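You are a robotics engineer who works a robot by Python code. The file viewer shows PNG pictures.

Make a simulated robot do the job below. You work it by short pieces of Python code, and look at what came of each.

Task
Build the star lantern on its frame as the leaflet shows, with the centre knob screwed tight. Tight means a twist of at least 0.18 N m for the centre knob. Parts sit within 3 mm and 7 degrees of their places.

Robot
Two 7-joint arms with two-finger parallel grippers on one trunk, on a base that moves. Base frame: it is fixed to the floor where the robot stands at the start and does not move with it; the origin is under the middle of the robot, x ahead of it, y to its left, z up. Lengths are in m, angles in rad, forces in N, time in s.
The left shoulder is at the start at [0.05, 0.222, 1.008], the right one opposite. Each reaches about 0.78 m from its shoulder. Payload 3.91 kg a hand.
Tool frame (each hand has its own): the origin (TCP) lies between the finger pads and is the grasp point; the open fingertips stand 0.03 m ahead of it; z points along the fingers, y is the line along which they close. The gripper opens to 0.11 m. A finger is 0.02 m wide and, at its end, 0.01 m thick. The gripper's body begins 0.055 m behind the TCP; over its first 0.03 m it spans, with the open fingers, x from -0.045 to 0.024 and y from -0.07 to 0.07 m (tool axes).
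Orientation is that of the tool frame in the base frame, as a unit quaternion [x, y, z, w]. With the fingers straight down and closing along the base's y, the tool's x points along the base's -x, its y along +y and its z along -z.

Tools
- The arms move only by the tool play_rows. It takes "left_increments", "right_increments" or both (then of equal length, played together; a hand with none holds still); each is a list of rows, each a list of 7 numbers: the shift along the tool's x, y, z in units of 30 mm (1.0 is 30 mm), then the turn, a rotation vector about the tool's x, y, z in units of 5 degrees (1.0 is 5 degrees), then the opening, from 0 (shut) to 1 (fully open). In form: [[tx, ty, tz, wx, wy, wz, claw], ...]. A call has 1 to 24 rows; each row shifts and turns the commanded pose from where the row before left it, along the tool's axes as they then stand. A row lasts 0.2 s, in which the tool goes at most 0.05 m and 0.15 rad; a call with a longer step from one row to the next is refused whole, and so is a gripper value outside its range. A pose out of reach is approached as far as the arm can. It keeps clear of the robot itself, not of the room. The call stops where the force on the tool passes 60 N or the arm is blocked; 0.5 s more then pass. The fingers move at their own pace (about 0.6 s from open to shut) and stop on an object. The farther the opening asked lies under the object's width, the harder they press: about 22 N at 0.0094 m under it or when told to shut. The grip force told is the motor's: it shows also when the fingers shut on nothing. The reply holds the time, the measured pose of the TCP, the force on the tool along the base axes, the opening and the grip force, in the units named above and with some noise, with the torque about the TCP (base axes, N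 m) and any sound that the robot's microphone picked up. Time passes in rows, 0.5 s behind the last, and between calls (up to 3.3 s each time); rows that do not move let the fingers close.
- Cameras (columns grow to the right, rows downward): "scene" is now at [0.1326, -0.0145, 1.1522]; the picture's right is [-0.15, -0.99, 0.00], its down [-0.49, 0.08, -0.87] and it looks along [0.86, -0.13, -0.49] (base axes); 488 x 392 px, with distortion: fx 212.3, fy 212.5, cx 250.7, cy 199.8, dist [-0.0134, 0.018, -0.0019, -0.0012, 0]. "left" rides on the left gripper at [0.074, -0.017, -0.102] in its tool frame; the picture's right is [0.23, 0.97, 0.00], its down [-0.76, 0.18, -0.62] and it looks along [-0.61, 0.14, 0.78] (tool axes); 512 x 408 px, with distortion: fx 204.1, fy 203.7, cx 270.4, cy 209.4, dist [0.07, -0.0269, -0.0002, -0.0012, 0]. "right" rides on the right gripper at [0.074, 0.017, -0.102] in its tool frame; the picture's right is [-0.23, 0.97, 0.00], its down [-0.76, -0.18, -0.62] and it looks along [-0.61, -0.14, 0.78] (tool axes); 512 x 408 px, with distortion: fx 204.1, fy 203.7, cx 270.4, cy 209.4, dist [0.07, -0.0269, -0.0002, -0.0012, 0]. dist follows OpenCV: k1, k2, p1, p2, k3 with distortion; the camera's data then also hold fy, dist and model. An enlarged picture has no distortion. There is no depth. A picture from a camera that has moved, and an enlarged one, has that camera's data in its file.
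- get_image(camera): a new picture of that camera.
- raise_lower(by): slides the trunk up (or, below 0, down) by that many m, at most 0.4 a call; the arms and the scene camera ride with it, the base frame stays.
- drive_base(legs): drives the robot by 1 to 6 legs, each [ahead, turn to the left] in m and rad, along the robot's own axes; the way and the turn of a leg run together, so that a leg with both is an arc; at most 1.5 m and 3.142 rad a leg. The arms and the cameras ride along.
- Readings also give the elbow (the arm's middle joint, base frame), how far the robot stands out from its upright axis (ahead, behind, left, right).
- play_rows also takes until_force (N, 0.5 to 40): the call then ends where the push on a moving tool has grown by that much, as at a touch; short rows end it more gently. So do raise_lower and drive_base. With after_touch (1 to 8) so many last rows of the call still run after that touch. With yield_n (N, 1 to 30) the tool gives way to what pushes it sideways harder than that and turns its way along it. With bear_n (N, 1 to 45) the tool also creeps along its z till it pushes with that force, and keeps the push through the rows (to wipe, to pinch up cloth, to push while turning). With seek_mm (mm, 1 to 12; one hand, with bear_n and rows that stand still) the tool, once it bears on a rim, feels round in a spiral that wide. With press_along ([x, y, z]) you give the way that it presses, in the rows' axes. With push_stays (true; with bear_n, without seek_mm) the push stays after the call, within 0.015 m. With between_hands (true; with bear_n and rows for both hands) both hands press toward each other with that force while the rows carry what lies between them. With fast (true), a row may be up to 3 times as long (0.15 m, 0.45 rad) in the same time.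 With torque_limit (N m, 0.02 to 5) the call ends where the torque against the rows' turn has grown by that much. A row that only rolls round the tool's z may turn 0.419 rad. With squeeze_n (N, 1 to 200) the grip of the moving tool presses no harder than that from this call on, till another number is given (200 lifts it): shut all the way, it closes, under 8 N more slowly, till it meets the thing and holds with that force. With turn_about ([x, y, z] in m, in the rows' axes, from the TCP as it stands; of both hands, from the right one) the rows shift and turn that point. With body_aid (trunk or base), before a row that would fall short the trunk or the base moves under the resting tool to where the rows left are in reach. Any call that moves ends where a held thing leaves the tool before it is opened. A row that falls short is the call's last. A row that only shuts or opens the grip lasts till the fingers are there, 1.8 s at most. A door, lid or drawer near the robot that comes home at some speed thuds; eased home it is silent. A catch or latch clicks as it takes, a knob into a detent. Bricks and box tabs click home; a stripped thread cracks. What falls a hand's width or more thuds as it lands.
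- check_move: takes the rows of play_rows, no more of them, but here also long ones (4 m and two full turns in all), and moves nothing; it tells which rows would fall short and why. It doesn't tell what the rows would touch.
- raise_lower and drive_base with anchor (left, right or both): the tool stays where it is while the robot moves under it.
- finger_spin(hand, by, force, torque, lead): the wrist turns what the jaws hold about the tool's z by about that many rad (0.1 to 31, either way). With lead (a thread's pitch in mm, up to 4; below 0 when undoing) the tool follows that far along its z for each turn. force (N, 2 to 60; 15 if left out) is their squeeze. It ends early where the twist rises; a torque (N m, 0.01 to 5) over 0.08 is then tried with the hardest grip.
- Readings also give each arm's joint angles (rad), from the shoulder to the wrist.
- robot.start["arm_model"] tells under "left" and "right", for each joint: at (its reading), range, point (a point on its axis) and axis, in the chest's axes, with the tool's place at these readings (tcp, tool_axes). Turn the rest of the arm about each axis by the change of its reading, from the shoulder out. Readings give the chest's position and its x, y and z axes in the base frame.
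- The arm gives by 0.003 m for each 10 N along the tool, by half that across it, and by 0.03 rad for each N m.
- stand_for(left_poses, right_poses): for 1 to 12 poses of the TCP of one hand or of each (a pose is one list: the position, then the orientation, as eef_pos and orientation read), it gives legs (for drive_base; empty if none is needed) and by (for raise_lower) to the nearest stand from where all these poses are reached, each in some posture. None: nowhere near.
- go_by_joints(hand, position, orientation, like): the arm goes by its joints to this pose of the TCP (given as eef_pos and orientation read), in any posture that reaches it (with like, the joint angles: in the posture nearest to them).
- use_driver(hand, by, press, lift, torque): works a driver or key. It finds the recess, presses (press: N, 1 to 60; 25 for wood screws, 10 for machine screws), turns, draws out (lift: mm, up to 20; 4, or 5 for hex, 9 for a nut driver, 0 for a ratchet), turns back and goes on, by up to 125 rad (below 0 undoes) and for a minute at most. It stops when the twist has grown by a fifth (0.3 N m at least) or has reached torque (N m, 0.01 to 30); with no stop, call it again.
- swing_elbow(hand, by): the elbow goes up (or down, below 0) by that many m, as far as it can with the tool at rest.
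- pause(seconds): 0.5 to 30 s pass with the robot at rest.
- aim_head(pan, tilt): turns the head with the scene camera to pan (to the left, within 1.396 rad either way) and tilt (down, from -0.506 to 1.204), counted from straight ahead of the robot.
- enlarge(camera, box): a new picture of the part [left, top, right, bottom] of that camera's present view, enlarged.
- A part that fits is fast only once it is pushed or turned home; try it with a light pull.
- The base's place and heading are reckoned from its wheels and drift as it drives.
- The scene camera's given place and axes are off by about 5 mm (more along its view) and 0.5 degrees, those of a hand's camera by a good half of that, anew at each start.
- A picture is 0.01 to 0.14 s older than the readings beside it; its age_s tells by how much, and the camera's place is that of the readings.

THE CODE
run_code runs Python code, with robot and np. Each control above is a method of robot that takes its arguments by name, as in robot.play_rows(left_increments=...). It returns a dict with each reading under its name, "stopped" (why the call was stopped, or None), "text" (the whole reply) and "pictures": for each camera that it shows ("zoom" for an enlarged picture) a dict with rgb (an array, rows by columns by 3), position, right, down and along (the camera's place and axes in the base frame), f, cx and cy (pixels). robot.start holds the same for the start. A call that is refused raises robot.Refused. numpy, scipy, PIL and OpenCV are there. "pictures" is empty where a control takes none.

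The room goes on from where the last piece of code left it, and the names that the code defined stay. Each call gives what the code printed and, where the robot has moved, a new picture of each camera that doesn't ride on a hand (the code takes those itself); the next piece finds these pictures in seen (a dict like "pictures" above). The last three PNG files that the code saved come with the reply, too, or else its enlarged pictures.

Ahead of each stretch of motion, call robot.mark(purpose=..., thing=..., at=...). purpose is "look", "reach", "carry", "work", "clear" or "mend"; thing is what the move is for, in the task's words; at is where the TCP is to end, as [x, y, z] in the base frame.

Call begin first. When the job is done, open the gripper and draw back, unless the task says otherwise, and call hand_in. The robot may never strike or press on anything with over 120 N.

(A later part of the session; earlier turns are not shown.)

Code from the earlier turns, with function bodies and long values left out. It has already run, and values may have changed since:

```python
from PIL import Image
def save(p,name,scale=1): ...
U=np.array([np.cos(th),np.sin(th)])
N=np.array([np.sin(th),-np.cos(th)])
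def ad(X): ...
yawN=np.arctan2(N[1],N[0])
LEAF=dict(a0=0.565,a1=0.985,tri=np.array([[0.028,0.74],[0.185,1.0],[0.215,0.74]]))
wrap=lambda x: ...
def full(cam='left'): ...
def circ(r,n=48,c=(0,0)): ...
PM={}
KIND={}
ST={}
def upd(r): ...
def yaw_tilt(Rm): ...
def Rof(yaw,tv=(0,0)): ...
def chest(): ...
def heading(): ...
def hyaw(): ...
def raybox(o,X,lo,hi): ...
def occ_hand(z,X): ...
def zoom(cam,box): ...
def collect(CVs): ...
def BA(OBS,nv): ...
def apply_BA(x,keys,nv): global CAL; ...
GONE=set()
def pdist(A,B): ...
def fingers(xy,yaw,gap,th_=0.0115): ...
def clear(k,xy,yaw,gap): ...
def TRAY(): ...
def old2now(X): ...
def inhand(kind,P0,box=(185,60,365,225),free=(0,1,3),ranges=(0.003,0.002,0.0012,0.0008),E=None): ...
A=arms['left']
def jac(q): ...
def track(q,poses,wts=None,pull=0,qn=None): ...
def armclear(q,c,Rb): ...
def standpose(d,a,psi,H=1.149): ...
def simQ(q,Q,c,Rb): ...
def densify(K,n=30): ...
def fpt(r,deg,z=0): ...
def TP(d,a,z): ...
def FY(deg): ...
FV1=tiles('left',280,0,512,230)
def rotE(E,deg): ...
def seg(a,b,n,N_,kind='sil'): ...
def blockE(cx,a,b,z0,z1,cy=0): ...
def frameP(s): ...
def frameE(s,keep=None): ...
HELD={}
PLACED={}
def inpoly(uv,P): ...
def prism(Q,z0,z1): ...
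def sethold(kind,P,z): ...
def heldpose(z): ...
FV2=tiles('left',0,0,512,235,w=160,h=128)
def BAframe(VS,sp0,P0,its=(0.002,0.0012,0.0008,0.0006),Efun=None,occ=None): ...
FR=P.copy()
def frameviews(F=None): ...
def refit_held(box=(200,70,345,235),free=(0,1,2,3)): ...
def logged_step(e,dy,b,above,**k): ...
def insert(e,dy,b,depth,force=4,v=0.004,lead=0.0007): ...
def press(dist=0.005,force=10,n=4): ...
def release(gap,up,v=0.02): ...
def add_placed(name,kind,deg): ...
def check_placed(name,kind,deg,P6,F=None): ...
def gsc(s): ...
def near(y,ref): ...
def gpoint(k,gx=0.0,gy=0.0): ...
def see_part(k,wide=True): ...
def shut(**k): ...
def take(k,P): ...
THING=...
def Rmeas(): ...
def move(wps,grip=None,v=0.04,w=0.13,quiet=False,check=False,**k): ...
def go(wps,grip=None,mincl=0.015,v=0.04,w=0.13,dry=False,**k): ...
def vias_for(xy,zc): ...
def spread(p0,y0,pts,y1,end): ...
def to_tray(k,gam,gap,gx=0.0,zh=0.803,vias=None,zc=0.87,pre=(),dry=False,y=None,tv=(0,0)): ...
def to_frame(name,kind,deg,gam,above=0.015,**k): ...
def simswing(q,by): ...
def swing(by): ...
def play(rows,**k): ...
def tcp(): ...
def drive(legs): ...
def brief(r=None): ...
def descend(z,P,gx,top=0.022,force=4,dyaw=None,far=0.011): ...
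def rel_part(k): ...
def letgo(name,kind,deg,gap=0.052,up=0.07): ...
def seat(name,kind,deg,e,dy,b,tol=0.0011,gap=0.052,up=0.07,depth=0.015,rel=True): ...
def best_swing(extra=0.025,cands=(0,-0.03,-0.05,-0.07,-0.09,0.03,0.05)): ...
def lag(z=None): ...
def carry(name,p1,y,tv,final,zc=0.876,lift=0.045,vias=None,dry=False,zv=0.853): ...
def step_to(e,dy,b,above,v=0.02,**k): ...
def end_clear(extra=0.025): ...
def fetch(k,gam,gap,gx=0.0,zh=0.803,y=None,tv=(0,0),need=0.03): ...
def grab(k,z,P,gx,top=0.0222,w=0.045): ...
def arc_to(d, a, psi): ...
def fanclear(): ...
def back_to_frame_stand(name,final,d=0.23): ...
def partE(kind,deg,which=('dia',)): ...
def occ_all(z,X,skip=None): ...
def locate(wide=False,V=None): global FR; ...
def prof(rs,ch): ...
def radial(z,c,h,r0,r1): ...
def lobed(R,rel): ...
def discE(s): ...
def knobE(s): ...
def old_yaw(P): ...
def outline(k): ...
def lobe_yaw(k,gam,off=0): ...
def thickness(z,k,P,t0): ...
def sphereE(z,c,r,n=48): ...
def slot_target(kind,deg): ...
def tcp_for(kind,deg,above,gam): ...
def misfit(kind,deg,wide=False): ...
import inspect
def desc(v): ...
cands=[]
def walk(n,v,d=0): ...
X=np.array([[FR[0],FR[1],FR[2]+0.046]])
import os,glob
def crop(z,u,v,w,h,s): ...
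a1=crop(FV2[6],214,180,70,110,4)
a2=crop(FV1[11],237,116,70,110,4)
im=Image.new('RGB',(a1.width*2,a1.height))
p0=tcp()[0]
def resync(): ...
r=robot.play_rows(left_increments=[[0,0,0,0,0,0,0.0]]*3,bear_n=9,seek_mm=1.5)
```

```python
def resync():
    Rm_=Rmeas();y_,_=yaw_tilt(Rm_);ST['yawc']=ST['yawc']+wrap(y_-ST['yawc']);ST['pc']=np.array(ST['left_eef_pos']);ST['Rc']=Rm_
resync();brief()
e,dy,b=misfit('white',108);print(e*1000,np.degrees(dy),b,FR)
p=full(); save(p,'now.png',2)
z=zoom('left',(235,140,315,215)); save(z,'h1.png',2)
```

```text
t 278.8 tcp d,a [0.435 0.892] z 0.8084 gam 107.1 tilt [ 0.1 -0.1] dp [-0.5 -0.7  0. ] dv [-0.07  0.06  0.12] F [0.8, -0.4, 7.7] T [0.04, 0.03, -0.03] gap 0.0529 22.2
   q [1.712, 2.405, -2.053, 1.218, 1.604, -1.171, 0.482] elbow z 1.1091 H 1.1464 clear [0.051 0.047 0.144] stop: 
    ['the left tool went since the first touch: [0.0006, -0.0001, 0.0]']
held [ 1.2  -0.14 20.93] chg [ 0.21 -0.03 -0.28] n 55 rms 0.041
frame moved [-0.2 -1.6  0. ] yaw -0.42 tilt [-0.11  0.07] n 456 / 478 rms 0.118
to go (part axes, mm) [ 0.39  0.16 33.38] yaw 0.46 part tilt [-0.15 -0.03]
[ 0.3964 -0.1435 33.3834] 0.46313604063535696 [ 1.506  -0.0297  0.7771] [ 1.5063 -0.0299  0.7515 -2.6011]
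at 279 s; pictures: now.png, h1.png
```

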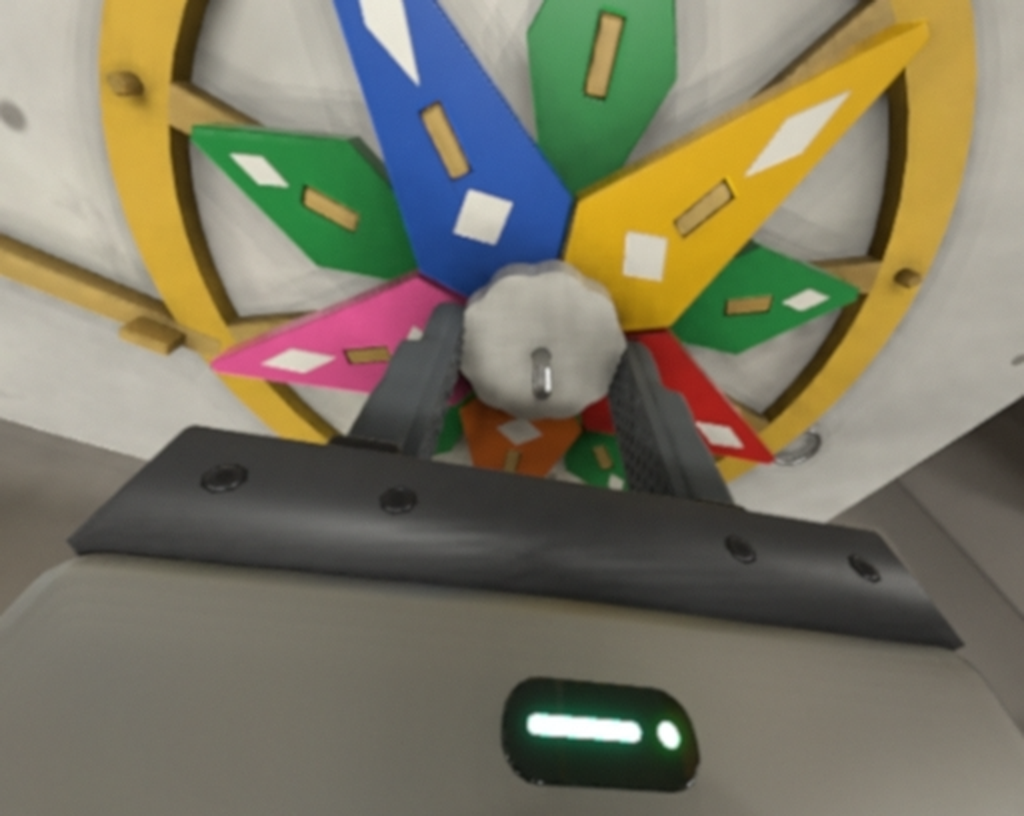

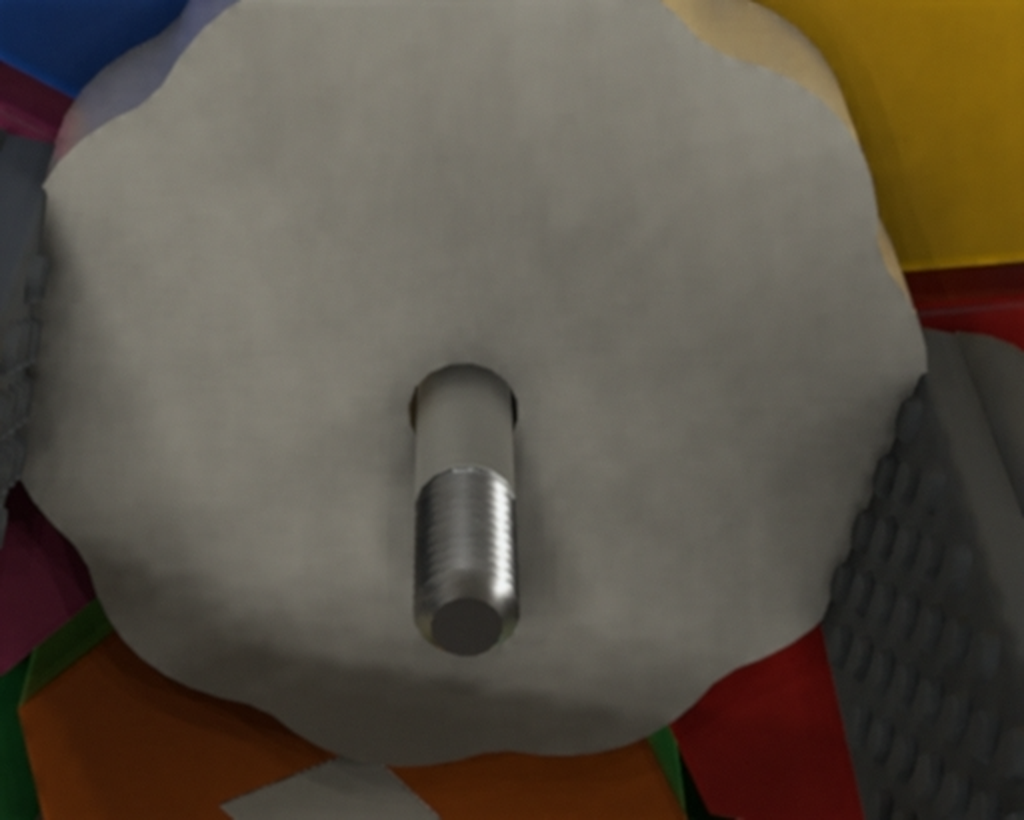

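```python
print({k:(np.round(ad(v[:3])[::-1],3),round(v[2],4)) for k,v in PM.items() if k not in GONE})
for g in(-78,-42,-6,30,66,102,138):
    y=lobe_yaw('purple',g)
    print(g,round(np.degrees(y-FY(0)),1),[clear('purple',PM['purple'][:2],y,gp) for gp in(0.05,0.054)])
import dis
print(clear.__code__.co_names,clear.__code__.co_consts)
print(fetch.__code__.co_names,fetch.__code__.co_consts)
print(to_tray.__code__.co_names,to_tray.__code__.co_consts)
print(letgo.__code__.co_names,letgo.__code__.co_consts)
print(THING,KIND)
```

```text
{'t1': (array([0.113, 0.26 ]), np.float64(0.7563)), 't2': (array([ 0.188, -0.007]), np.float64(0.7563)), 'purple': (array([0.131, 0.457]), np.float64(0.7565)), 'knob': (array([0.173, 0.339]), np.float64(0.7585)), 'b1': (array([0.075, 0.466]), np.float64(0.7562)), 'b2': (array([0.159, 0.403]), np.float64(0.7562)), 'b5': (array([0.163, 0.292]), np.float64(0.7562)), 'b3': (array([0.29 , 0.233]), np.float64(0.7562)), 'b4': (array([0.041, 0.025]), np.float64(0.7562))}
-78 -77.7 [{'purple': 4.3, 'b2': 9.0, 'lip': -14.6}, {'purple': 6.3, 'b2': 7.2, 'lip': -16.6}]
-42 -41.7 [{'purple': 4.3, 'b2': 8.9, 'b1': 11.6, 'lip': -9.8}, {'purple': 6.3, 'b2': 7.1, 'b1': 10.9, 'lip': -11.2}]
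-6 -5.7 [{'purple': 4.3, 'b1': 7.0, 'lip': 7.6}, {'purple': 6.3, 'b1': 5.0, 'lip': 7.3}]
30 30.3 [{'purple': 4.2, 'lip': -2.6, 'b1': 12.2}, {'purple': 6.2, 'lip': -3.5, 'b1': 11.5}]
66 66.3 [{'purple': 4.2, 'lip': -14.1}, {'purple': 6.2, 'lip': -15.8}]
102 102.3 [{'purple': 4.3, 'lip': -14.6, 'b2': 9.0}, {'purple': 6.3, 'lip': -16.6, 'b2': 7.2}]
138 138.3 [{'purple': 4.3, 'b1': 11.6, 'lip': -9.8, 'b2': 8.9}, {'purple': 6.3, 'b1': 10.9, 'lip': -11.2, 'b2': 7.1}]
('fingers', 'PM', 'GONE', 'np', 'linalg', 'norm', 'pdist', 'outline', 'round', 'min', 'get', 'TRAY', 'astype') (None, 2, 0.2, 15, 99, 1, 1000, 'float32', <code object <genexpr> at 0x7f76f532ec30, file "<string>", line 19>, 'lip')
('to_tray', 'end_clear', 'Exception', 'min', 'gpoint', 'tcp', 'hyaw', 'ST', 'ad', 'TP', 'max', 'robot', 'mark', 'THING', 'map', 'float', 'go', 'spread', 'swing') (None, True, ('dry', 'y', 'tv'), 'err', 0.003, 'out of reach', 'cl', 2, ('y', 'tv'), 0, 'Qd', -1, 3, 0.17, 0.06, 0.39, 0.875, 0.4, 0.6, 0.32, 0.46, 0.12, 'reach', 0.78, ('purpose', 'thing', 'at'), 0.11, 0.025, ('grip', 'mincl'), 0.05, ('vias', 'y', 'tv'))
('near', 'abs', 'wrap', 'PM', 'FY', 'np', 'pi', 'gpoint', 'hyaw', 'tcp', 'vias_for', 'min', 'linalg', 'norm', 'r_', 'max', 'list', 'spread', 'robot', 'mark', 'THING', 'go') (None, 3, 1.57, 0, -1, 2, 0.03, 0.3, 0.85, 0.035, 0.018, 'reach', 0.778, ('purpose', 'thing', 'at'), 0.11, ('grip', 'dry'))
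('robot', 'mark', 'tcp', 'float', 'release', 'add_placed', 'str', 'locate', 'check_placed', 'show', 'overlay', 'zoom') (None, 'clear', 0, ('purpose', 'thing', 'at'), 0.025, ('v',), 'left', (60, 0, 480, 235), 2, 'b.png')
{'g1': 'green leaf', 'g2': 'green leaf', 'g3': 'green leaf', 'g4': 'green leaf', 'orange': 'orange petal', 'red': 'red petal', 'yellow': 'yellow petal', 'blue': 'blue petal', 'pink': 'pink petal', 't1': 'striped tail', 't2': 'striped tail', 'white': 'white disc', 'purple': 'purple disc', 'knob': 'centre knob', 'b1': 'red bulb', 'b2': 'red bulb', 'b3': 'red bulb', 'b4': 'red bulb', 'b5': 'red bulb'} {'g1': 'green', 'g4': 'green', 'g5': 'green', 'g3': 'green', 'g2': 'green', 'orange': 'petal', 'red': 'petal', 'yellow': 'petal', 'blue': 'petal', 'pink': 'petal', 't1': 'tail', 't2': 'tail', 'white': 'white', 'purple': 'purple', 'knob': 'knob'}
at 279 s; pictures: none, as the robot has not moved
```

```python
p0=tcp()[0]
robot.mark(purpose='clear',thing='white disc',at=[float(x) for x in p0+[0,0,0.055]])
release(0.066,0.055,v=0.025)
PLACED['white']=prism(circ(0.029,c=FR[:2]),FR[2]+0.0365,FR[2]+0.0245)
GONE.add('white') if isinstance(GONE,set) else None
print(type(GONE),GONE)
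p=full(); save(p,'now.png',2)
z=zoom('left',(215,60,330,170)); save(z,'h1.png',2)
PM['purple'][2]=0.7555
lobe0=PM['purple'][3]
for g in(30,66,102):
    PM['purple'][3]=lobe_yaw('purple',g)
    try:
        r_=to_tray('purple',g,0.052,dry=True);print(g,r_ if not isinstance(r_,dict) else {k:r_[k] for k in r_ if k in('err','cl')},end_clear())
    except Exception as ex: print(g,'ex',ex)
```

```text
t 281.3 tcp d,a [0.436 0.893] z 0.8599 gam 107.7 tilt [ 0.1 -0.1] dp [ 1.3 -0.1 -3.5] dv [-0.   -0.    0.87] F [-1.1, -0.6, -0.7] T [0.02, -0.02, 0.04] gap 0.0659 0.1
   q [1.59, 2.44, -1.904, 1.304, 1.641, -1.257, 0.52] elbow z 1.1374 H 1.1464 clear [0.079 0.075 0.15 ] stop: 
<class 'set'> {'yellow', 'g3', 'g4', 'g1', 'orange', 'g2', 'g5', 'blue', 'red', 'white', 'pink'}
sim rows 19 w 0.13 cl [0.074 0.008 0.039] err 0.0000 q [ 1.42  1.33 -2.    2.16  1.19 -1.12  1.23] marg 0.12 step 0.04 elz 1.124 | every row is in reach
   with descent [ 0.069 -0.002  0.033] err 0.0000 q4 2.11
30 None {'q': array([ 1.363 ,  1.2827, -2.0244,  2.1058,  1.145 , -1.0566,  1.2503]), 'cl': array([ 0.069 , -0.0024,  0.0331]), 'clend': array([ 0.069 , -0.0024,  0.0331]), 'err': np.float64(5.2402467958088767e-14), 'marg': array([1.3835, 0.1206, 0.5412, 0.3196, 1.2187, 0.7143, 1.7517]), 'step': np.float64(0.04267951329306352), 'el': array([ 1.2219, -0.0486,  1.1168])}
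sim rows 19 w 0.13 cl [0.074 0.008 0.028] err 0.0000 q [ 1.41  1.33 -1.99  2.16  1.19 -1.12  1.86] marg 0.12 step 0.04 elz 1.124 | every row is in reach
   with descent [ 0.069 -0.002  0.028] err 0.0000 q4 2.11
66 None {'q': array([ 1.3604,  1.2833, -2.0214,  2.1058,  1.1447, -1.0574,  1.878 ]), 'cl': array([ 0.0689, -0.0025,  0.0279]), 'clend': array([ 0.0689, -0.0025,  0.0279]), 'err': np.float64(5.152344373886013e-14), 'marg': array([1.3859, 0.1206, 0.5442, 0.3197, 1.2187, 0.7148, 1.1239]), 'step': np.float64(0.04315210540199299), 'el': array([ 1.2221, -0.0485,  1.1166])}
sim rows 19 w 0.13 cl [0.074 0.008 0.027] err 0.0000 q [ 1.41  1.33 -1.99  2.16  1.19 -1.12  2.48] marg 0.12 step 0.05 elz 1.124 | every row is in reach
   with descent [ 0.069 -0.003  0.027] err 0.0000 q4 2.11
102 None {'q': array([ 1.3574,  1.2839, -2.0181,  2.1059,  1.1444, -1.0582,  2.5058]), 'cl': array([ 0.0687, -0.0026,  0.0272]), 'clend': array([ 0.0687, -0.0026,  0.0272]), 'err': np.float64(5.183839922053391e-14), 'marg': array([1.3872, 0.1206, 0.5475, 0.3195, 1.2187, 0.7152, 0.4961]), 'step': np.float64(0.04802258475176613), 'el': array([ 1.2222, -0.0484,  1.1164])}
at 281 s; pictures: scene, now.png, h1.png
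```

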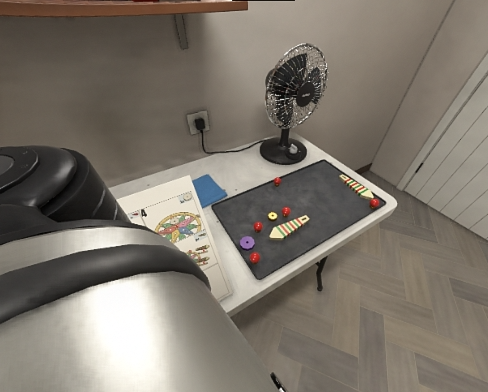

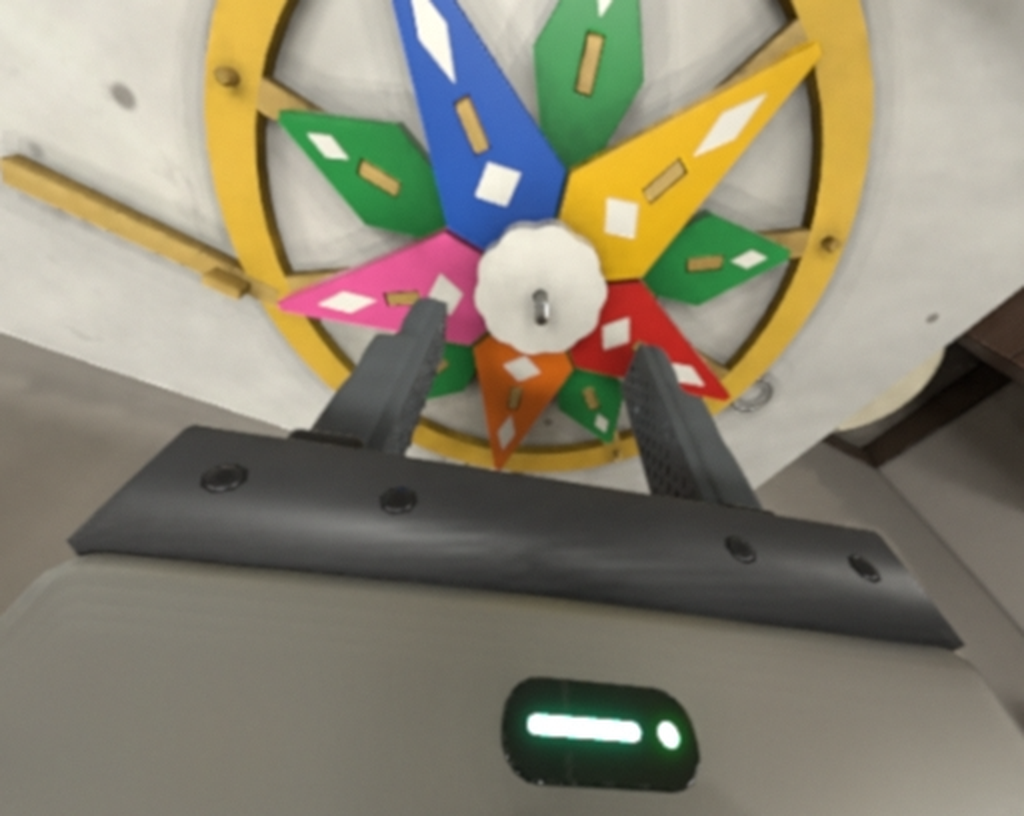

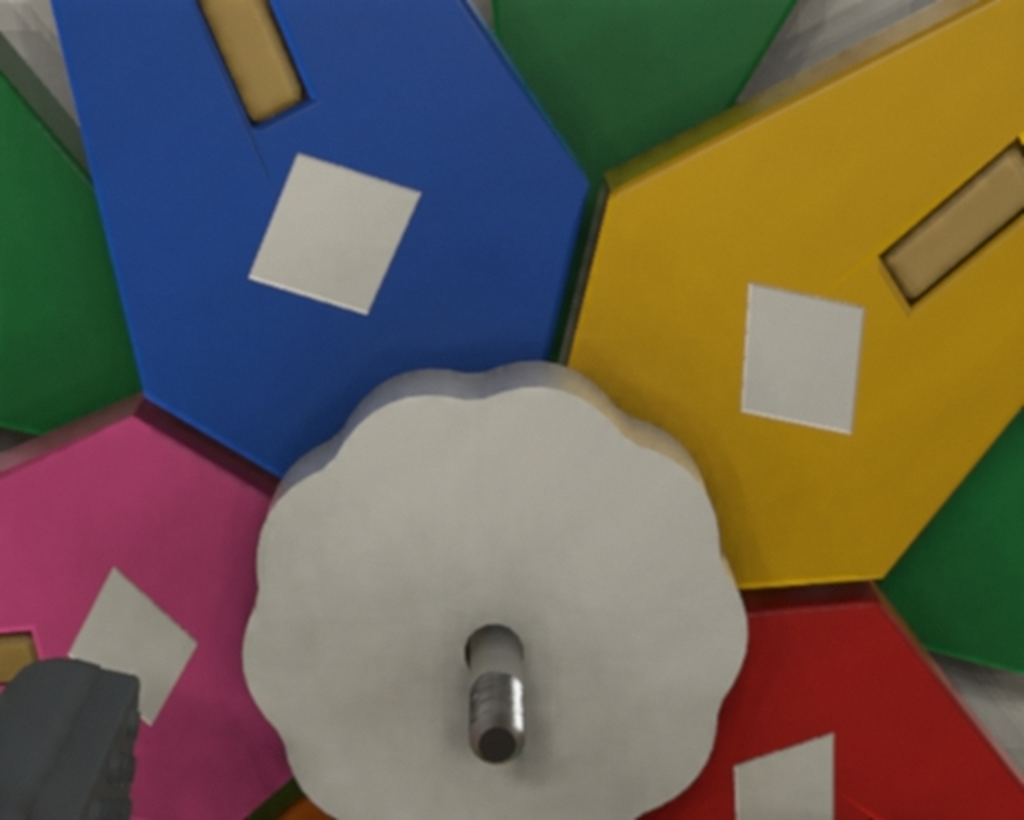

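```python
print(LEAF, A.lo,A.hi)
print(ad(np.array([1.2219,-0.0486,1.1168])), ad(chest()[0]),np.degrees(wrap(heading()-yawN)))
```

```text
{'a0': 0.565, 'a1': 0.985, 'tri': array([[0.028, 0.74 ],
       [0.185, 1.   ],
       [0.215, 0.74 ]])} [-1.1519 -0.4014 -2.5656  0.0349 -2.8623 -2.0071 -3.002 ] [2.9671 2.5656 2.5656 2.5133 2.8623 2.0071 3.002 ]
[0.645 0.292] [ 0.704 -0.229] -80.11910357150029
at 281 s; pictures: none, as the robot has not moved
```

```python
PM['purple'][3]=lobe_yaw('purple',66)
to_tray('purple',66,0.052,dry=True)
Qd=ST['Qd'];c,Rb=chest();q0=np.array(ST['left_joint angles'])
Qe=Qd[-1].copy();Qe[2]=0.779
s=simQ(q0,Qd,c,Rb);qh=s['q']
for by in(0,0.02,0.04,0.06,0.08,0.1,-0.03,-0.06):
    q=simswing(qh,by) if by else qh
    s2=simQ(q,np.array([Qd[-1],Qe]),c,Rb);print(by,s2['cl'].round(3),s2['q'].round(2),s2['marg'].min().round(2),ad(s2['el'])[::-1],s2['el'][2].round(3))
print('swing first')
best_swing()
# clearance along the path
o=track(q0,[(Rb.T@(x[:3]-c),Rb.T@Rof(x[3],x[4:])) for x in Qd])
for x,Qx in list(zip(o,Qd))[::3]: print(np.round(ad(Qx[:3])[::-1],3),round(Qx[2],3),armclear(x[0],c,Rb)[0].round(3))
```

```text
sim rows 19 w 0.13 cl [0.074 0.008 0.028] err 0.0000 q [ 1.41  1.33 -1.99  2.16  1.19 -1.12  1.86] marg 0.12 step 0.04 elz 1.124 | every row is in reach
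0 [ 0.069 -0.002  0.028] [ 1.36  1.29 -2.02  2.11  1.15 -1.06  1.88] 0.35 [0.292 0.646] 1.117
0.02 [0.084 0.009 0.028] [ 1.63  1.23 -2.33  2.11  1.18 -0.97  1.93] 0.23 [0.29  0.628] 1.139
0.04 [0.096 0.017 0.028] [ 1.79  1.16 -2.54  2.11  1.2  -0.88  1.97] 0.03 [0.285 0.611] 1.158
0.06 [0.096 0.017 0.028] [ 1.79  1.16 -2.54  2.11  1.2  -0.88  1.97] 0.03 [0.285 0.611] 1.158
0.08 [0.096 0.017 0.028] [ 1.79  1.16 -2.54  2.11  1.2  -0.88  1.97] 0.03 [0.285 0.611] 1.158
0.1 [0.096 0.017 0.028] [ 1.79  1.16 -2.54  2.11  1.2  -0.88  1.97] 0.03 [0.285 0.611] 1.158
-0.03 [ 0.047 -0.018  0.028] [ 0.85  1.31 -1.44  2.11  1.1  -1.19  1.81] 0.35 [0.289 0.669] 1.084
-0.06 [ 0.022 -0.033  0.028] [ 0.4   1.26 -0.93  2.11  1.05 -1.31  1.74] 0.35 [0.282 0.689] 1.052
swing first
  swing 0 q1 1.59 cl [ 0.069 -0.002  0.028] end q [ 1.36  1.28 -2.02  2.11  1.14 -1.06  1.88] marg 0.12 step 0.04 err 0.0000
  swing -0.03 q1 1.74 cl [0.049 0.005 0.028] end q [ 1.55  1.25 -2.25  2.11  1.17 -0.99  1.91] marg 0.09 step 0.05 err 0.0000
  swing -0.05 q1 1.83 cl [0.027 0.011 0.028] end q [ 1.67  1.21 -2.39  2.11  1.18 -0.94  1.94] marg 0.07 step 0.05 err 0.0000
  swing -0.07 q1 1.92 cl [0.006 0.016 0.028] end q [ 1.78  1.16 -2.54  2.11  1.2  -0.88  1.97] marg 0.03 step 0.05 err 0.0000
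  swing -0.09 q1 2.02 cl [-0.017 -0.007  0.028] end q [ 1.8   1.14 -2.56  2.11  1.2  -0.86  1.98] marg 0.00 step 0.06 err 0.0000
  swing 0.03 q1 1.43 cl [ 0.06  -0.009  0.028] end q [ 1.15  1.3  -1.78  2.11  1.13 -1.11  1.85] marg 0.16 step 0.04 err 0.0000
  swing 0.05 q1 1.32 cl [ 0.053 -0.014  0.028] end q [ 1.    1.31 -1.61  2.11  1.11 -1.15  1.83] marg 0.20 step 0.04 err 0.0000
[0.435 0.892] 0.863 [0.082 0.077 0.149]
[0.439 0.873] 0.863 [0.082 0.08  0.152]
[0.444 0.837] 0.865 [0.082 0.085 0.157]
[0.447 0.8  ] 0.866 [0.083 0.089 0.16 ]
[0.449 0.762] 0.867 [0.083 0.093 0.161]
[0.447 0.725] 0.868 [0.084 0.098 0.159]
[0.442 0.688] 0.869 [0.084 0.102 0.155]
[0.433 0.651] 0.869 [0.084 0.106 0.145]
[0.42  0.617] 0.87 [0.084 0.11  0.131]
[0.402 0.584] 0.87 [0.084 0.114 0.112]
[0.381 0.553] 0.87 [0.084 0.117 0.093]
[0.358 0.523] 0.87 [0.084 0.118 0.076]
[0.334 0.494] 0.87 [0.084 0.111 0.067]
[0.309 0.466] 0.87 [0.085 0.099 0.073]
[0.282 0.441] 0.87 [0.085 0.09  0.088]
[0.249 0.43 ] 0.868 [0.085 0.077 0.077]
[0.213 0.436] 0.863 [0.084 0.06  0.053]
[0.178 0.446] 0.855 [0.083 0.043 0.039]
[0.147 0.454] 0.838 [0.081 0.026 0.031]
[0.131 0.457] 0.815 [0.076 0.013 0.028]
at 281 s; pictures: scene
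```

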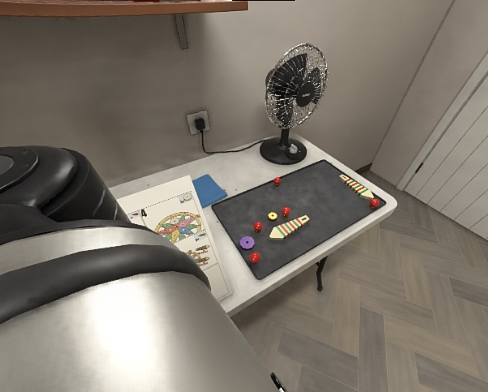

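```python
def simstand(d,a,psi,k,gam,zend=0.779,q0=None,tv=(0,0),vias=None,H=1.147):
    c,Rb=standpose(d,a,psi,H);q0=np.array(ST['left_joint angles']) if q0 is None else q0
    p,R_=A.fk(q0)[:2];p=c+Rb@p;y0,tv0=yaw_tilt(Rb@R_);y1=y0+wrap(FY(gam)-y0)
    xy=PM[k][:2];pts=[p]+([TP(*v) for v in vias] if vias else [TP(0.40,0.56,0.87),TP(0.27,0.43,0.87)])+[np.r_[xy,0.83],np.r_[xy,zend]]
    K=[np.r_[x,y0+(y1-y0)*min(1,i/(len(pts)-2)),np.array(tv0)+(np.array(tv)-tv0)*min(1,i/(len(pts)-2))] for i,x in enumerate(pts)]
    s=simQ(q0,densify(K,50),c,Rb);print(k,gam,(d,a,psi),'start',ad(p)[::-1].round(3),'cl',s['cl'].round(3),'end',s['clend'].round(3),'err %.4f'%s['err'],'marg %.2f'%s['marg'].min(),s['q'].round(2));return s
for st in[(-0.23,0.707,-80),(-0.226,0.66,-83.5),(-0.222,0.615,-87)]:
    for k,g in[('purple',66),('purple',102),('knob',90),('b1',90),('b2',90),('b5',90),('b3',90)]: simstand(*st,k,g)
```

```text
purple 66 (-0.23, 0.707, -80) start [0.435 0.895] cl [ 0.07  -0.002  0.028] end [ 0.07  -0.002  0.028] err 0.0000 marg 0.13 [ 1.37  1.27 -2.03  2.1   1.16 -1.06  1.87]
purple 102 (-0.23, 0.707, -80) start [0.435 0.895] cl [ 0.07  -0.002  0.027] end [ 0.07  -0.002  0.027] err 0.0000 marg 0.13 [ 1.37  1.28 -2.03  2.1   1.15 -1.06  2.49]
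knob 90 (-0.23, 0.707, -80) start [0.435 0.895] cl [0.062 0.059 0.074] end [0.062 0.059 0.149] err 0.0000 marg 0.13 [ 1.4   1.02 -1.93  1.6   1.45 -1.07  1.97]
b1 90 (-0.23, 0.707, -80) start [0.435 0.895] cl [0.062 0.001 0.027] end [0.062 0.001 0.027] err 0.0000 marg 0.13 [ 1.34  1.16 -2.03  2.2   1.05 -1.11  2.53]
b2 90 (-0.23, 0.707, -80) start [0.435 0.895] cl [0.069 0.031 0.075] end [0.069 0.031 0.085] err 0.0000 marg 0.13 [ 1.4   1.18 -1.98  1.87  1.31 -1.05  2.12]
b5 90 (-0.23, 0.707, -80) start [0.435 0.895] cl [0.055 0.068 0.072] end [0.055 0.068 0.196] err 0.0000 marg 0.13 [ 1.39  0.87 -1.9   1.41  1.52 -1.09  1.92]
b3 90 (-0.23, 0.707, -80) start [0.435 0.895] cl [0.042 0.061 0.071] end [0.042 0.061 0.262] err 0.0000 marg 0.13 [ 1.29  0.62 -1.79  0.52  1.79 -1.19  1.22]
purple 66 (-0.226, 0.66, -83.5) start [0.449 0.807] cl [0.077 0.006 0.028] end [0.077 0.006 0.028] err 0.0000 marg 0.13 [ 1.34  1.49 -2.11  2.27  1.   -1.03  1.93]
purple 102 (-0.226, 0.66, -83.5) start [0.449 0.807] cl [0.077 0.006 0.027] end [0.077 0.006 0.027] err 0.0000 marg 0.13 [ 1.35  1.49 -2.11  2.27  1.   -1.02  2.56]
knob 90 (-0.226, 0.66, -83.5) start [0.449 0.807] cl [0.07  0.076 0.074] end [0.07  0.076 0.149] err 0.0000 marg 0.13 [ 1.39  1.24 -1.97  1.84  1.34 -1.04  2.07]
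b1 90 (-0.226, 0.66, -83.5) start [0.449 0.807] cl [0.067 0.009 0.027] end [0.067 0.009 0.027] err 0.0000 marg 0.02 [ 1.28  1.34 -2.11  2.37  0.87 -1.09  2.63]
b2 90 (-0.226, 0.66, -83.5) start [0.449 0.807] cl [0.075 0.041 0.074] end [0.075 0.041 0.085] err 0.0000 marg 0.13 [ 1.38  1.4  -2.04  2.07  1.18 -1.02  2.19]
b5 90 (-0.226, 0.66, -83.5) start [0.449 0.807] cl [0.066 0.081 0.073] end [0.066 0.093 0.196] err 0.0000 marg 0.13 [ 1.39  1.1  -1.93  1.69  1.41 -1.06  2.05]
b3 90 (-0.226, 0.66, -83.5) start [0.449 0.807] cl [0.062 0.081 0.072] end [0.062 0.097 0.262] err 0.0000 marg 0.13 [ 1.34  0.98 -1.86  1.05  1.71 -1.09  1.46]
purple 66 (-0.222, 0.615, -87) start [0.461 0.721] cl [0.079 0.011 0.028] end [0.083 0.011 0.028] err 0.0047 marg 0.00 [ 1.45  1.72 -2.35  2.4   0.84 -1.    1.94]
purple 102 (-0.222, 0.615, -87) start [0.461 0.721] cl [0.079 0.008 0.027] end [0.08  0.008 0.027] err 0.0079 marg 0.02 [ 1.54  1.73 -2.43  2.4   0.84 -1.01  2.55]
knob 90 (-0.222, 0.615, -87) start [0.461 0.721] cl [0.078 0.081 0.075] end [0.078 0.089 0.149] err 0.0000 marg 0.13 [ 1.4   1.46 -2.06  2.03  1.22 -1.    2.14]
b1 90 (-0.222, 0.615, -87) start [0.461 0.721] cl [0.068 0.024 0.027] end [0.078 0.025 0.027] err 0.0397 marg -0.00 [ 1.54  1.47 -2.56  2.5   0.64 -1.04  2.77]
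b2 90 (-0.222, 0.615, -87) start [0.461 0.721] cl [0.079 0.048 0.074] end [0.082 0.048 0.085] err 0.0000 marg 0.13 [ 1.4   1.62 -2.16  2.23  1.05 -0.99  2.23]
b5 90 (-0.222, 0.615, -87) start [0.461 0.721] cl [0.079 0.082 0.074] end [0.079 0.113 0.196] err 0.0000 marg 0.13 [ 1.4   1.31 -2.    1.91  1.3  -1.03  2.14]
b3 90 (-0.222, 0.615, -87) start [0.461 0.721] cl [0.079 0.082 0.072] end [0.081 0.128 0.262] err 0.0000 marg 0.13 [ 1.39  1.24 -1.95  1.35  1.64 -1.02  1.57]
at 281 s; pictures: none, as the robot has not moved
```

```python
for H_ in(1.147,1.19,1.23):
    for k,g in[('purple',66),('b1',90)]: print(H_,end=' ');simstand(-0.23,0.707,-80,k,g,H=H_)
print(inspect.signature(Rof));print(Rof(0,(0.1,0))@[0,0,1],Rof(0,(0,0.1))@[0,0,1],Rof(1.0,(0.1,0))@[0,0,1], N,U)
def tvec(deg_dir,tilt):
    # tool z leans toward frame direction deg_dir
    u=np.array([np.cos(FR[3]+np.radians(deg_dir)),np.sin(FR[3]+np.radians(deg_dir)),0]);return u
for ax in range(2):
  for t in(-0.14,0.14):
    tv_=[0,0];tv_[ax]=t;zz_=Rof(FY(66),tv_)@[0,0,1];print(tv_,'z lean d,a',round(zz_[:2]@N,2),round(zz_[:2]@U,2),end=' ');simstand(-0.23,0.707,-80,'purple',66,tv=tv_)
```

```text
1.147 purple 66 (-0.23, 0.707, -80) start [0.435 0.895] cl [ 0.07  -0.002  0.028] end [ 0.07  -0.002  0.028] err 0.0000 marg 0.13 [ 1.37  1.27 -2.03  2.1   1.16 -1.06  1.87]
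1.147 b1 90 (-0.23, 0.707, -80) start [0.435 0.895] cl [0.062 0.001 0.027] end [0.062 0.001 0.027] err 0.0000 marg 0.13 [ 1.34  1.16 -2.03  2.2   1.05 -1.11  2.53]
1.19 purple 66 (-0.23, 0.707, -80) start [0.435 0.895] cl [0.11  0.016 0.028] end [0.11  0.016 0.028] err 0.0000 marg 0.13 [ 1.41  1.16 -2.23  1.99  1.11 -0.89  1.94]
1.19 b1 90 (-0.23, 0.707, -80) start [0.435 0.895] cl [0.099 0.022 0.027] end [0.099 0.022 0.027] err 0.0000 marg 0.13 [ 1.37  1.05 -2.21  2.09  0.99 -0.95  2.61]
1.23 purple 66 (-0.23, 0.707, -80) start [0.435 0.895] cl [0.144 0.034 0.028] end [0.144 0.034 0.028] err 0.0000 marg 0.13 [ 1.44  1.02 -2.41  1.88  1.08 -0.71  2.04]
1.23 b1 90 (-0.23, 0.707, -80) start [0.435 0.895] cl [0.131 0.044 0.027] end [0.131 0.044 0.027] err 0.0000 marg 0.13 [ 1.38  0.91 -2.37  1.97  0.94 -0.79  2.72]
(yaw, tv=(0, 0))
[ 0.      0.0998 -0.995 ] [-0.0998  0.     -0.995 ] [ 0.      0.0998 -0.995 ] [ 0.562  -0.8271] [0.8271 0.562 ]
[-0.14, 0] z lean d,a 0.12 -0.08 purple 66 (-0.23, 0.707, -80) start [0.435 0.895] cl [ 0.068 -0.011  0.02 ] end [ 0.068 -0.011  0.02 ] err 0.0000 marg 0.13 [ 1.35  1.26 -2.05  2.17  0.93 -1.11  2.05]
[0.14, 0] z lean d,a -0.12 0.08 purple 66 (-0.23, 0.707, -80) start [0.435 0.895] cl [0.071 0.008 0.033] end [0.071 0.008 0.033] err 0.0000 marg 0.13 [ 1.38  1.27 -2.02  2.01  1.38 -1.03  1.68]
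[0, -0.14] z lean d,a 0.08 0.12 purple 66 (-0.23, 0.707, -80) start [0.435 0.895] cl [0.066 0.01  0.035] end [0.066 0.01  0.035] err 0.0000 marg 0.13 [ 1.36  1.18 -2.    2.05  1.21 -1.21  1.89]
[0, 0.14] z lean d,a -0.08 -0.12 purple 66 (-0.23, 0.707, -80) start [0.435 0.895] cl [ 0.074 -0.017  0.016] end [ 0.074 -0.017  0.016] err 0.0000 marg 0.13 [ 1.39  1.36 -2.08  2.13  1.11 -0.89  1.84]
at 281 s; pictures: none, as the robot has not moved
```

```python
def simpath(H_,K,q0=None,st=None,n=80,pr=True):
    c,Rb=chest() if st is None else standpose(*st);c=c.copy();c[2]=H_
    q0=np.array(ST['left_joint angles']) if q0 is None else q0
    s=simQ(q0,densify(K,n),c,Rb)
    if pr: print('  cl',s['cl'].round(3),'end',s['clend'].round(3),'err %.4f'%s['err'],'marg %.2f'%s['marg'].min(),s['q'].round(2))
    return s
def K_(p,g,tv=(0,0)): return np.r_[p,hyaw()+wrap(FY(g)-hyaw()),tv]
pc=tcp()[0];xy=PM['purple'][:2]
for H_ in(1.147,1.20,1.215,1.23):
    print(H_)
    # anchored rise
    c,Rb=chest();q=np.array(ST['left_joint angles'])
    for h in np.linspace(c[2],H_,12):
        cc=np.r_[c[:2],h];q=track(q,[(Rb.T@(pc-cc),Rb.T@tcp()[1])])[0][0]
    s=simpath(H_,[K_(pc,108),K_(TP(0.42,0.62,0.87),95),K_(TP(0.28,0.44,0.87),80),K_(np.r_[xy,0.83],66),K_(np.r_[xy,0.779],66)],q)
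    s=simpath(H_,[K_(np.r_[xy,0.779],66),K_(np.r_[xy,0.83],66),K_(TP(0.28,0.44,0.87),68),K_(TP(0.42,0.62,0.87),70),K_(pc,72),K_(np.r_[pc[:2],0.815],72)],s['q'])
print([ (np.round(x,3)) for x in A.fk(np.array(ST['left_joint angles']))[2]])
```

```text
1.147
  cl [ 0.07  -0.002  0.028] end [ 0.07  -0.002  0.028] err 0.0000 marg 0.12 [ 1.36  1.28 -2.02  2.11  1.15 -1.06  1.87]
  cl [ 0.055 -0.002  0.028] end [0.055 0.051 0.134] err 0.0000 marg 0.12 [ 1.7   2.42 -2.03  1.24  1.6  -1.19 -0.14]
1.2
  cl [0.106 0.023 0.028] end [0.122 0.023 0.028] err 0.0000 marg 0.15 [ 1.46  1.12 -2.33  1.97  1.09 -0.83  1.99]
  cl [0.075 0.023 0.028] end [0.075 0.068 0.134] err 0.0000 marg 0.15 [ 1.85  2.39 -2.18  1.12  1.56 -1.11 -0.18]
1.215
  cl [0.112 0.03  0.028] end [0.136 0.03  0.028] err 0.0000 marg 0.16 [ 1.47  1.06 -2.41  1.93  1.08 -0.76  2.03]
  cl [0.079 0.03  0.028] end [0.079 0.072 0.134] err 0.0000 marg 0.15 [ 1.9   2.38 -2.22  1.07  1.55 -1.09 -0.19]
1.23
  cl [0.118 0.038 0.028] end [0.149 0.038 0.028] err 0.0000 marg 0.05 [ 1.49  0.99 -2.49  1.89  1.07 -0.68  2.09]
  cl [0.084 0.038 0.028] end [0.084 0.075 0.134] err 0.0000 marg 0.03 [ 1.96  2.37 -2.26  1.03  1.54 -1.08 -0.21]
[array([0.05 , 0.158, 0.   ]), array([0.05 , 0.222, 0.   ]), array([-0.018,  0.28 , -0.001]), array([-0.165,  0.429, -0.011]), array([-0.147,  0.517, -0.038]), array([-0.07 ,  0.687, -0.098]), array([-0.07 ,  0.687, -0.153])]
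at 281 s; pictures: none, as the robot has not moved
```

```python
robot.mark(purpose='reach',thing='purple disc',at=[*map(float,PM['purple'][:2]),0.779])
r=upd(robot.raise_lower(by=0.063,anchor='left'));brief();print(r['stopped'])
print(np.array(ST['left_eef_pos'])-ST['pc'])
resync()
to_tray('purple',66,0.052,dry=True);s=end_clear()
```

```text
t 282.9 tcp d,a [0.435 0.891] z 0.86 gam 107.7 tilt [-0.  -0.1] dp [ 1.3 -0.1 -3.5] dv [-0.   -0.    0.87] F [1.1, 0.3, 0.4] T [-0.01, 0.01, 0.04] gap 0.0659 0.2
   q [1.737, 2.396, -2.086, 1.199, 1.599, -1.152, 0.492] elbow z 1.1645 H 1.21 clear [0.108 0.1   0.149] stop: 
None
[-0.0009 -0.0008 -0.0029]
sim rows 19 w 0.13 cl [0.108 0.036 0.028] err 0.0000 q [ 1.55  1.13 -2.39  2.01  1.12 -0.84  1.98] marg 0.17 step 0.05 elz 1.192 | every row is in reach
   with descent [0.108 0.027 0.028] err 0.0000 q4 1.94
at 283 s; pictures: scene
```

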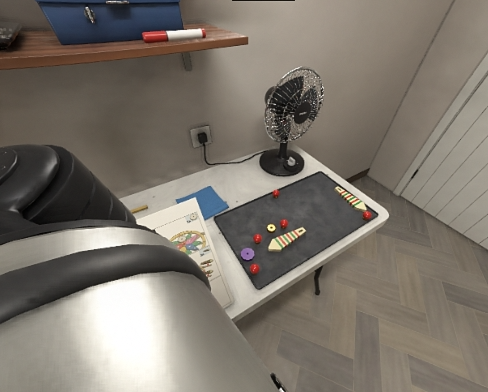

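```python
to_tray('purple',66,0.052,zh=0.806)
z,P,ok=see_part('purple');print(P,ok,ad(P[:3])[::-1])
print(clear('purple',P[:2],P[3],0.052))
p=full(); save(p,'now.png',2)
```

```text
sim rows 19 w 0.13 cl [0.108 0.037 0.028] err 0.0000 q [ 1.55  1.14 -2.38  2.01  1.13 -0.85  1.97] marg 0.17 step 0.05 elz 1.193 | every row is in reach
t 287.2 tcp d,a [0.131 0.458] z 0.8063 gam 66.3 tilt [-0.   0.2] dp [0.4 1.1 0.3] dv [-0.01  0.16  0.05] F [-0.3, -0.2, 0.0] T [0.04, -0.01, 0.01] gap 0.0519 0.1
   q [1.321, 1.21, -2.101, 2.019, 1.086, -0.946, 1.922] elbow z 1.1743 H 1.2141 clear [0.129 0.029 0.027] stop: 
   end error [0.2 0.4 0.1]
purple vs map [-2.1 -6.1  1.3 -4.9] n 84 / 84 rms 0.042
[ 0.9739 -0.028   0.7568 -1.4492] True [0.135 0.451]
{'purple': 2.4, 'lip': -9.8}
at 287 s; pictures: scene, a.png, now.png
```

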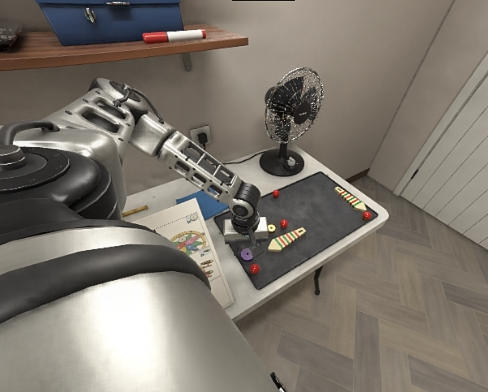

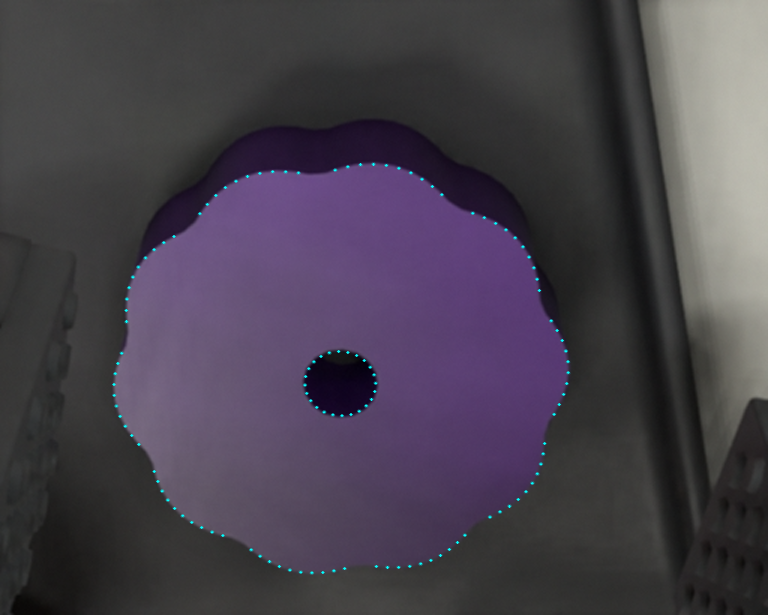

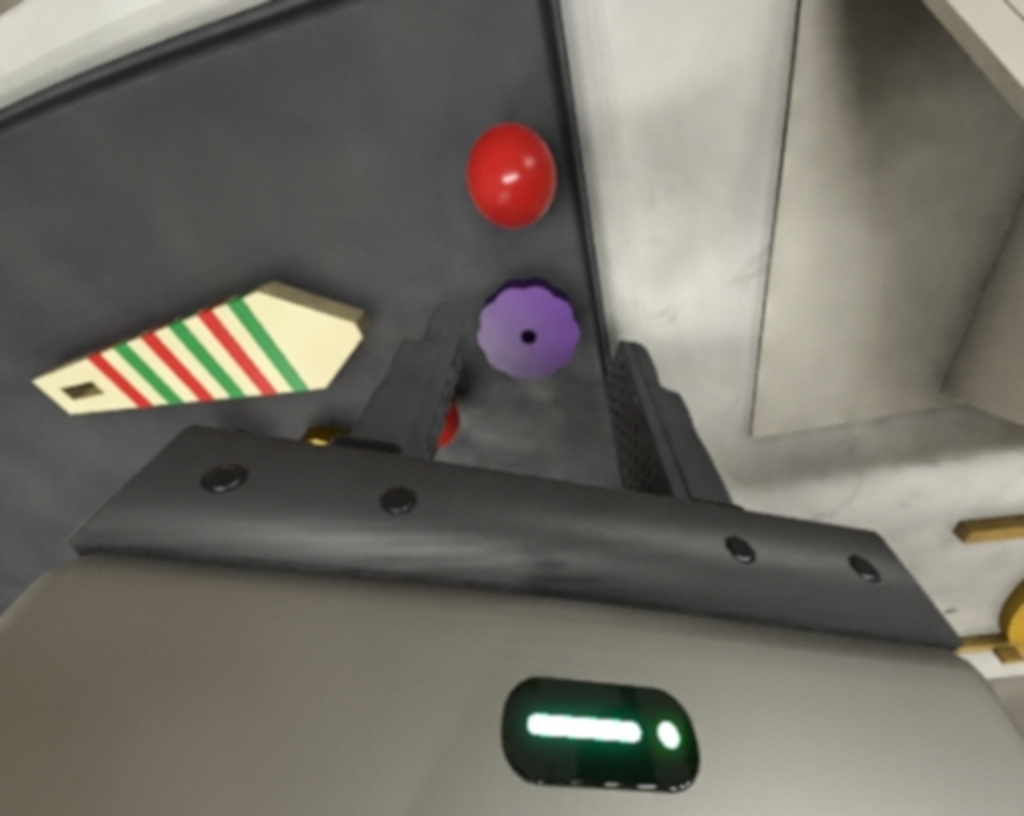

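```python
ok=grab('purple',z,P,0.0,top=0.0238,w=0.0375);print(ok,HELD.get('t'))
p=full(); save(p,'now.png',2)
```

```text
descend [ -2.3  -7.5 -26.4] lag [0.1 1.5 1.1] yaw -0.2
t 289.3 tcp d,a [0.135 0.449] z 0.7811 gam 66.0 tilt [-0.   0.2] dp [-1.8 -0.2  0. ] dv [-0.01  0.14 -0.04] F [0.9, -0.3, 0.6] T [0.02, -0.05, -0.02] gap 0.0521 0.4
   q [1.262, 1.148, -2.098, 1.915, 1.084, -0.881, 1.906] elbow z 1.1604 H 1.2139 clear [0.119 0.023 0.036] stop: stopped in row 5 (left hand): the force on the tool changed by as much as w
purple vs map [-2.2 -6.5 -0.2 -6.8] n 78 / 78 rms 0.039
in tool [ 0.8  2.  24.8] yaw -0.1
CHECK
False None
at 289 s; pictures: scene, a.png, now.png
```

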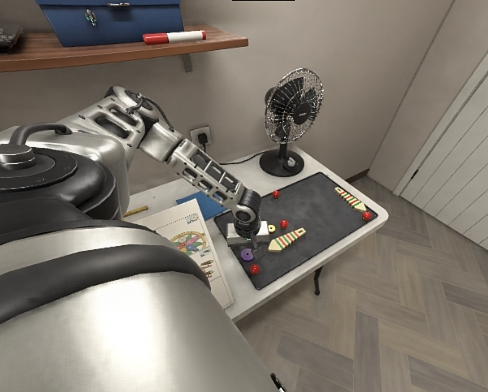

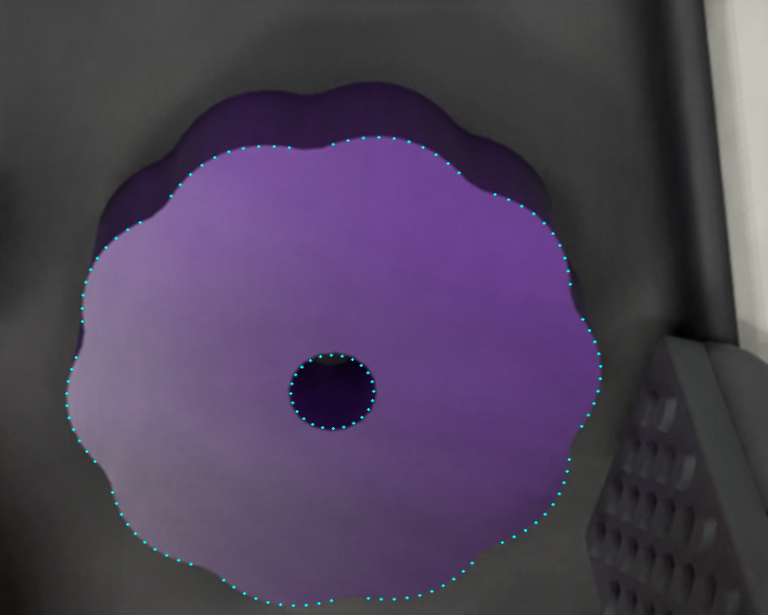

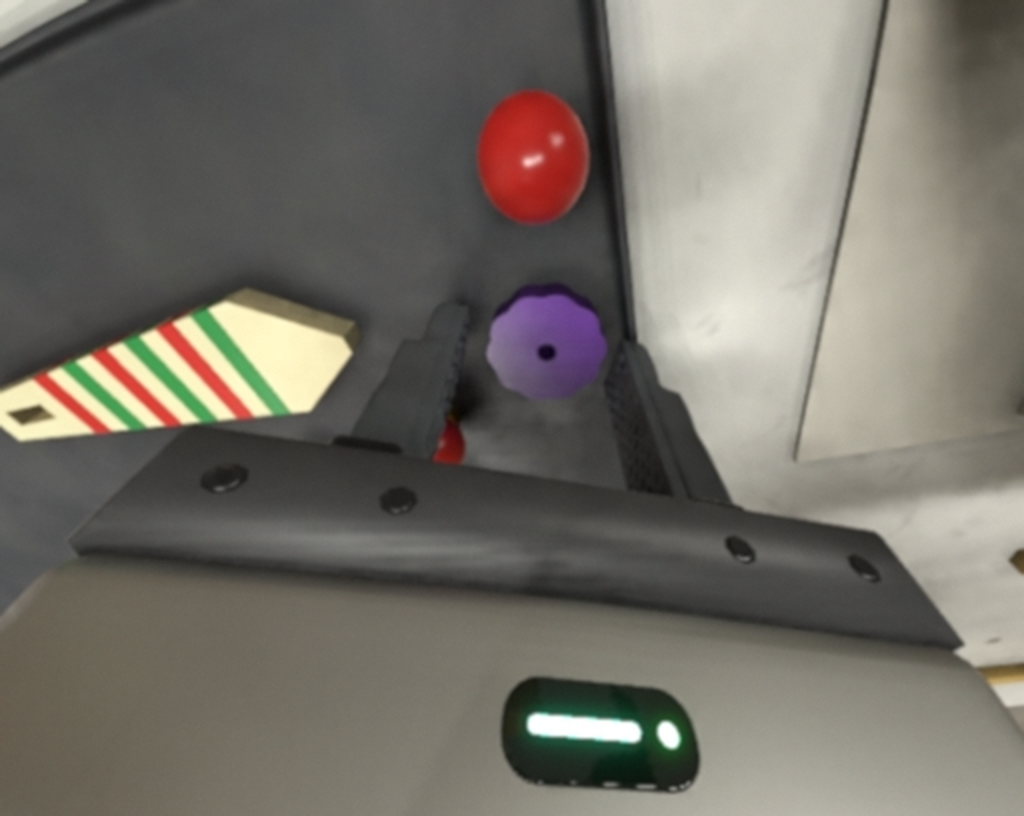

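```python
g=0.043/0.11
r=play([[0,0,0,0,0,0,g],[0,0,0,0,0,0,g],[0,0,0.002/0.03,0,0,0,g],[0,0,0,0,0,0,g],[0,0,0,0,0,0,0.0]],until_force=5);ST['grip']=0.0 if not r['stopped'] else g;brief()
z,P,o,ok=rel_part('purple')
```

```text
t 291.0 tcp d,a [0.136 0.45 ] z 0.7804 gam 66.0 tilt [0. 0.] dp [0. 0. 0.] dv [ 0.   -0.04  0.05] F [-0.2, 0.5, 1.6] T [0.03, -0.01, 0.0] gap 0.0381 22.0
   q [1.26, 1.148, -2.096, 1.915, 1.086, -0.885, 1.904] elbow z 1.1604 H 1.2138 clear [0.119 0.023 0.035] stop: stopped in row 5 (left hand): the force on the tool changed by as much as w
purple vs map [-2.7 -6.8  1.2 -4.1] n 46 / 46 rms 0.112
in tool [ 0.8 -0.  24.2] yaw 0.0
at 291 s; pictures: scene, a.png
```

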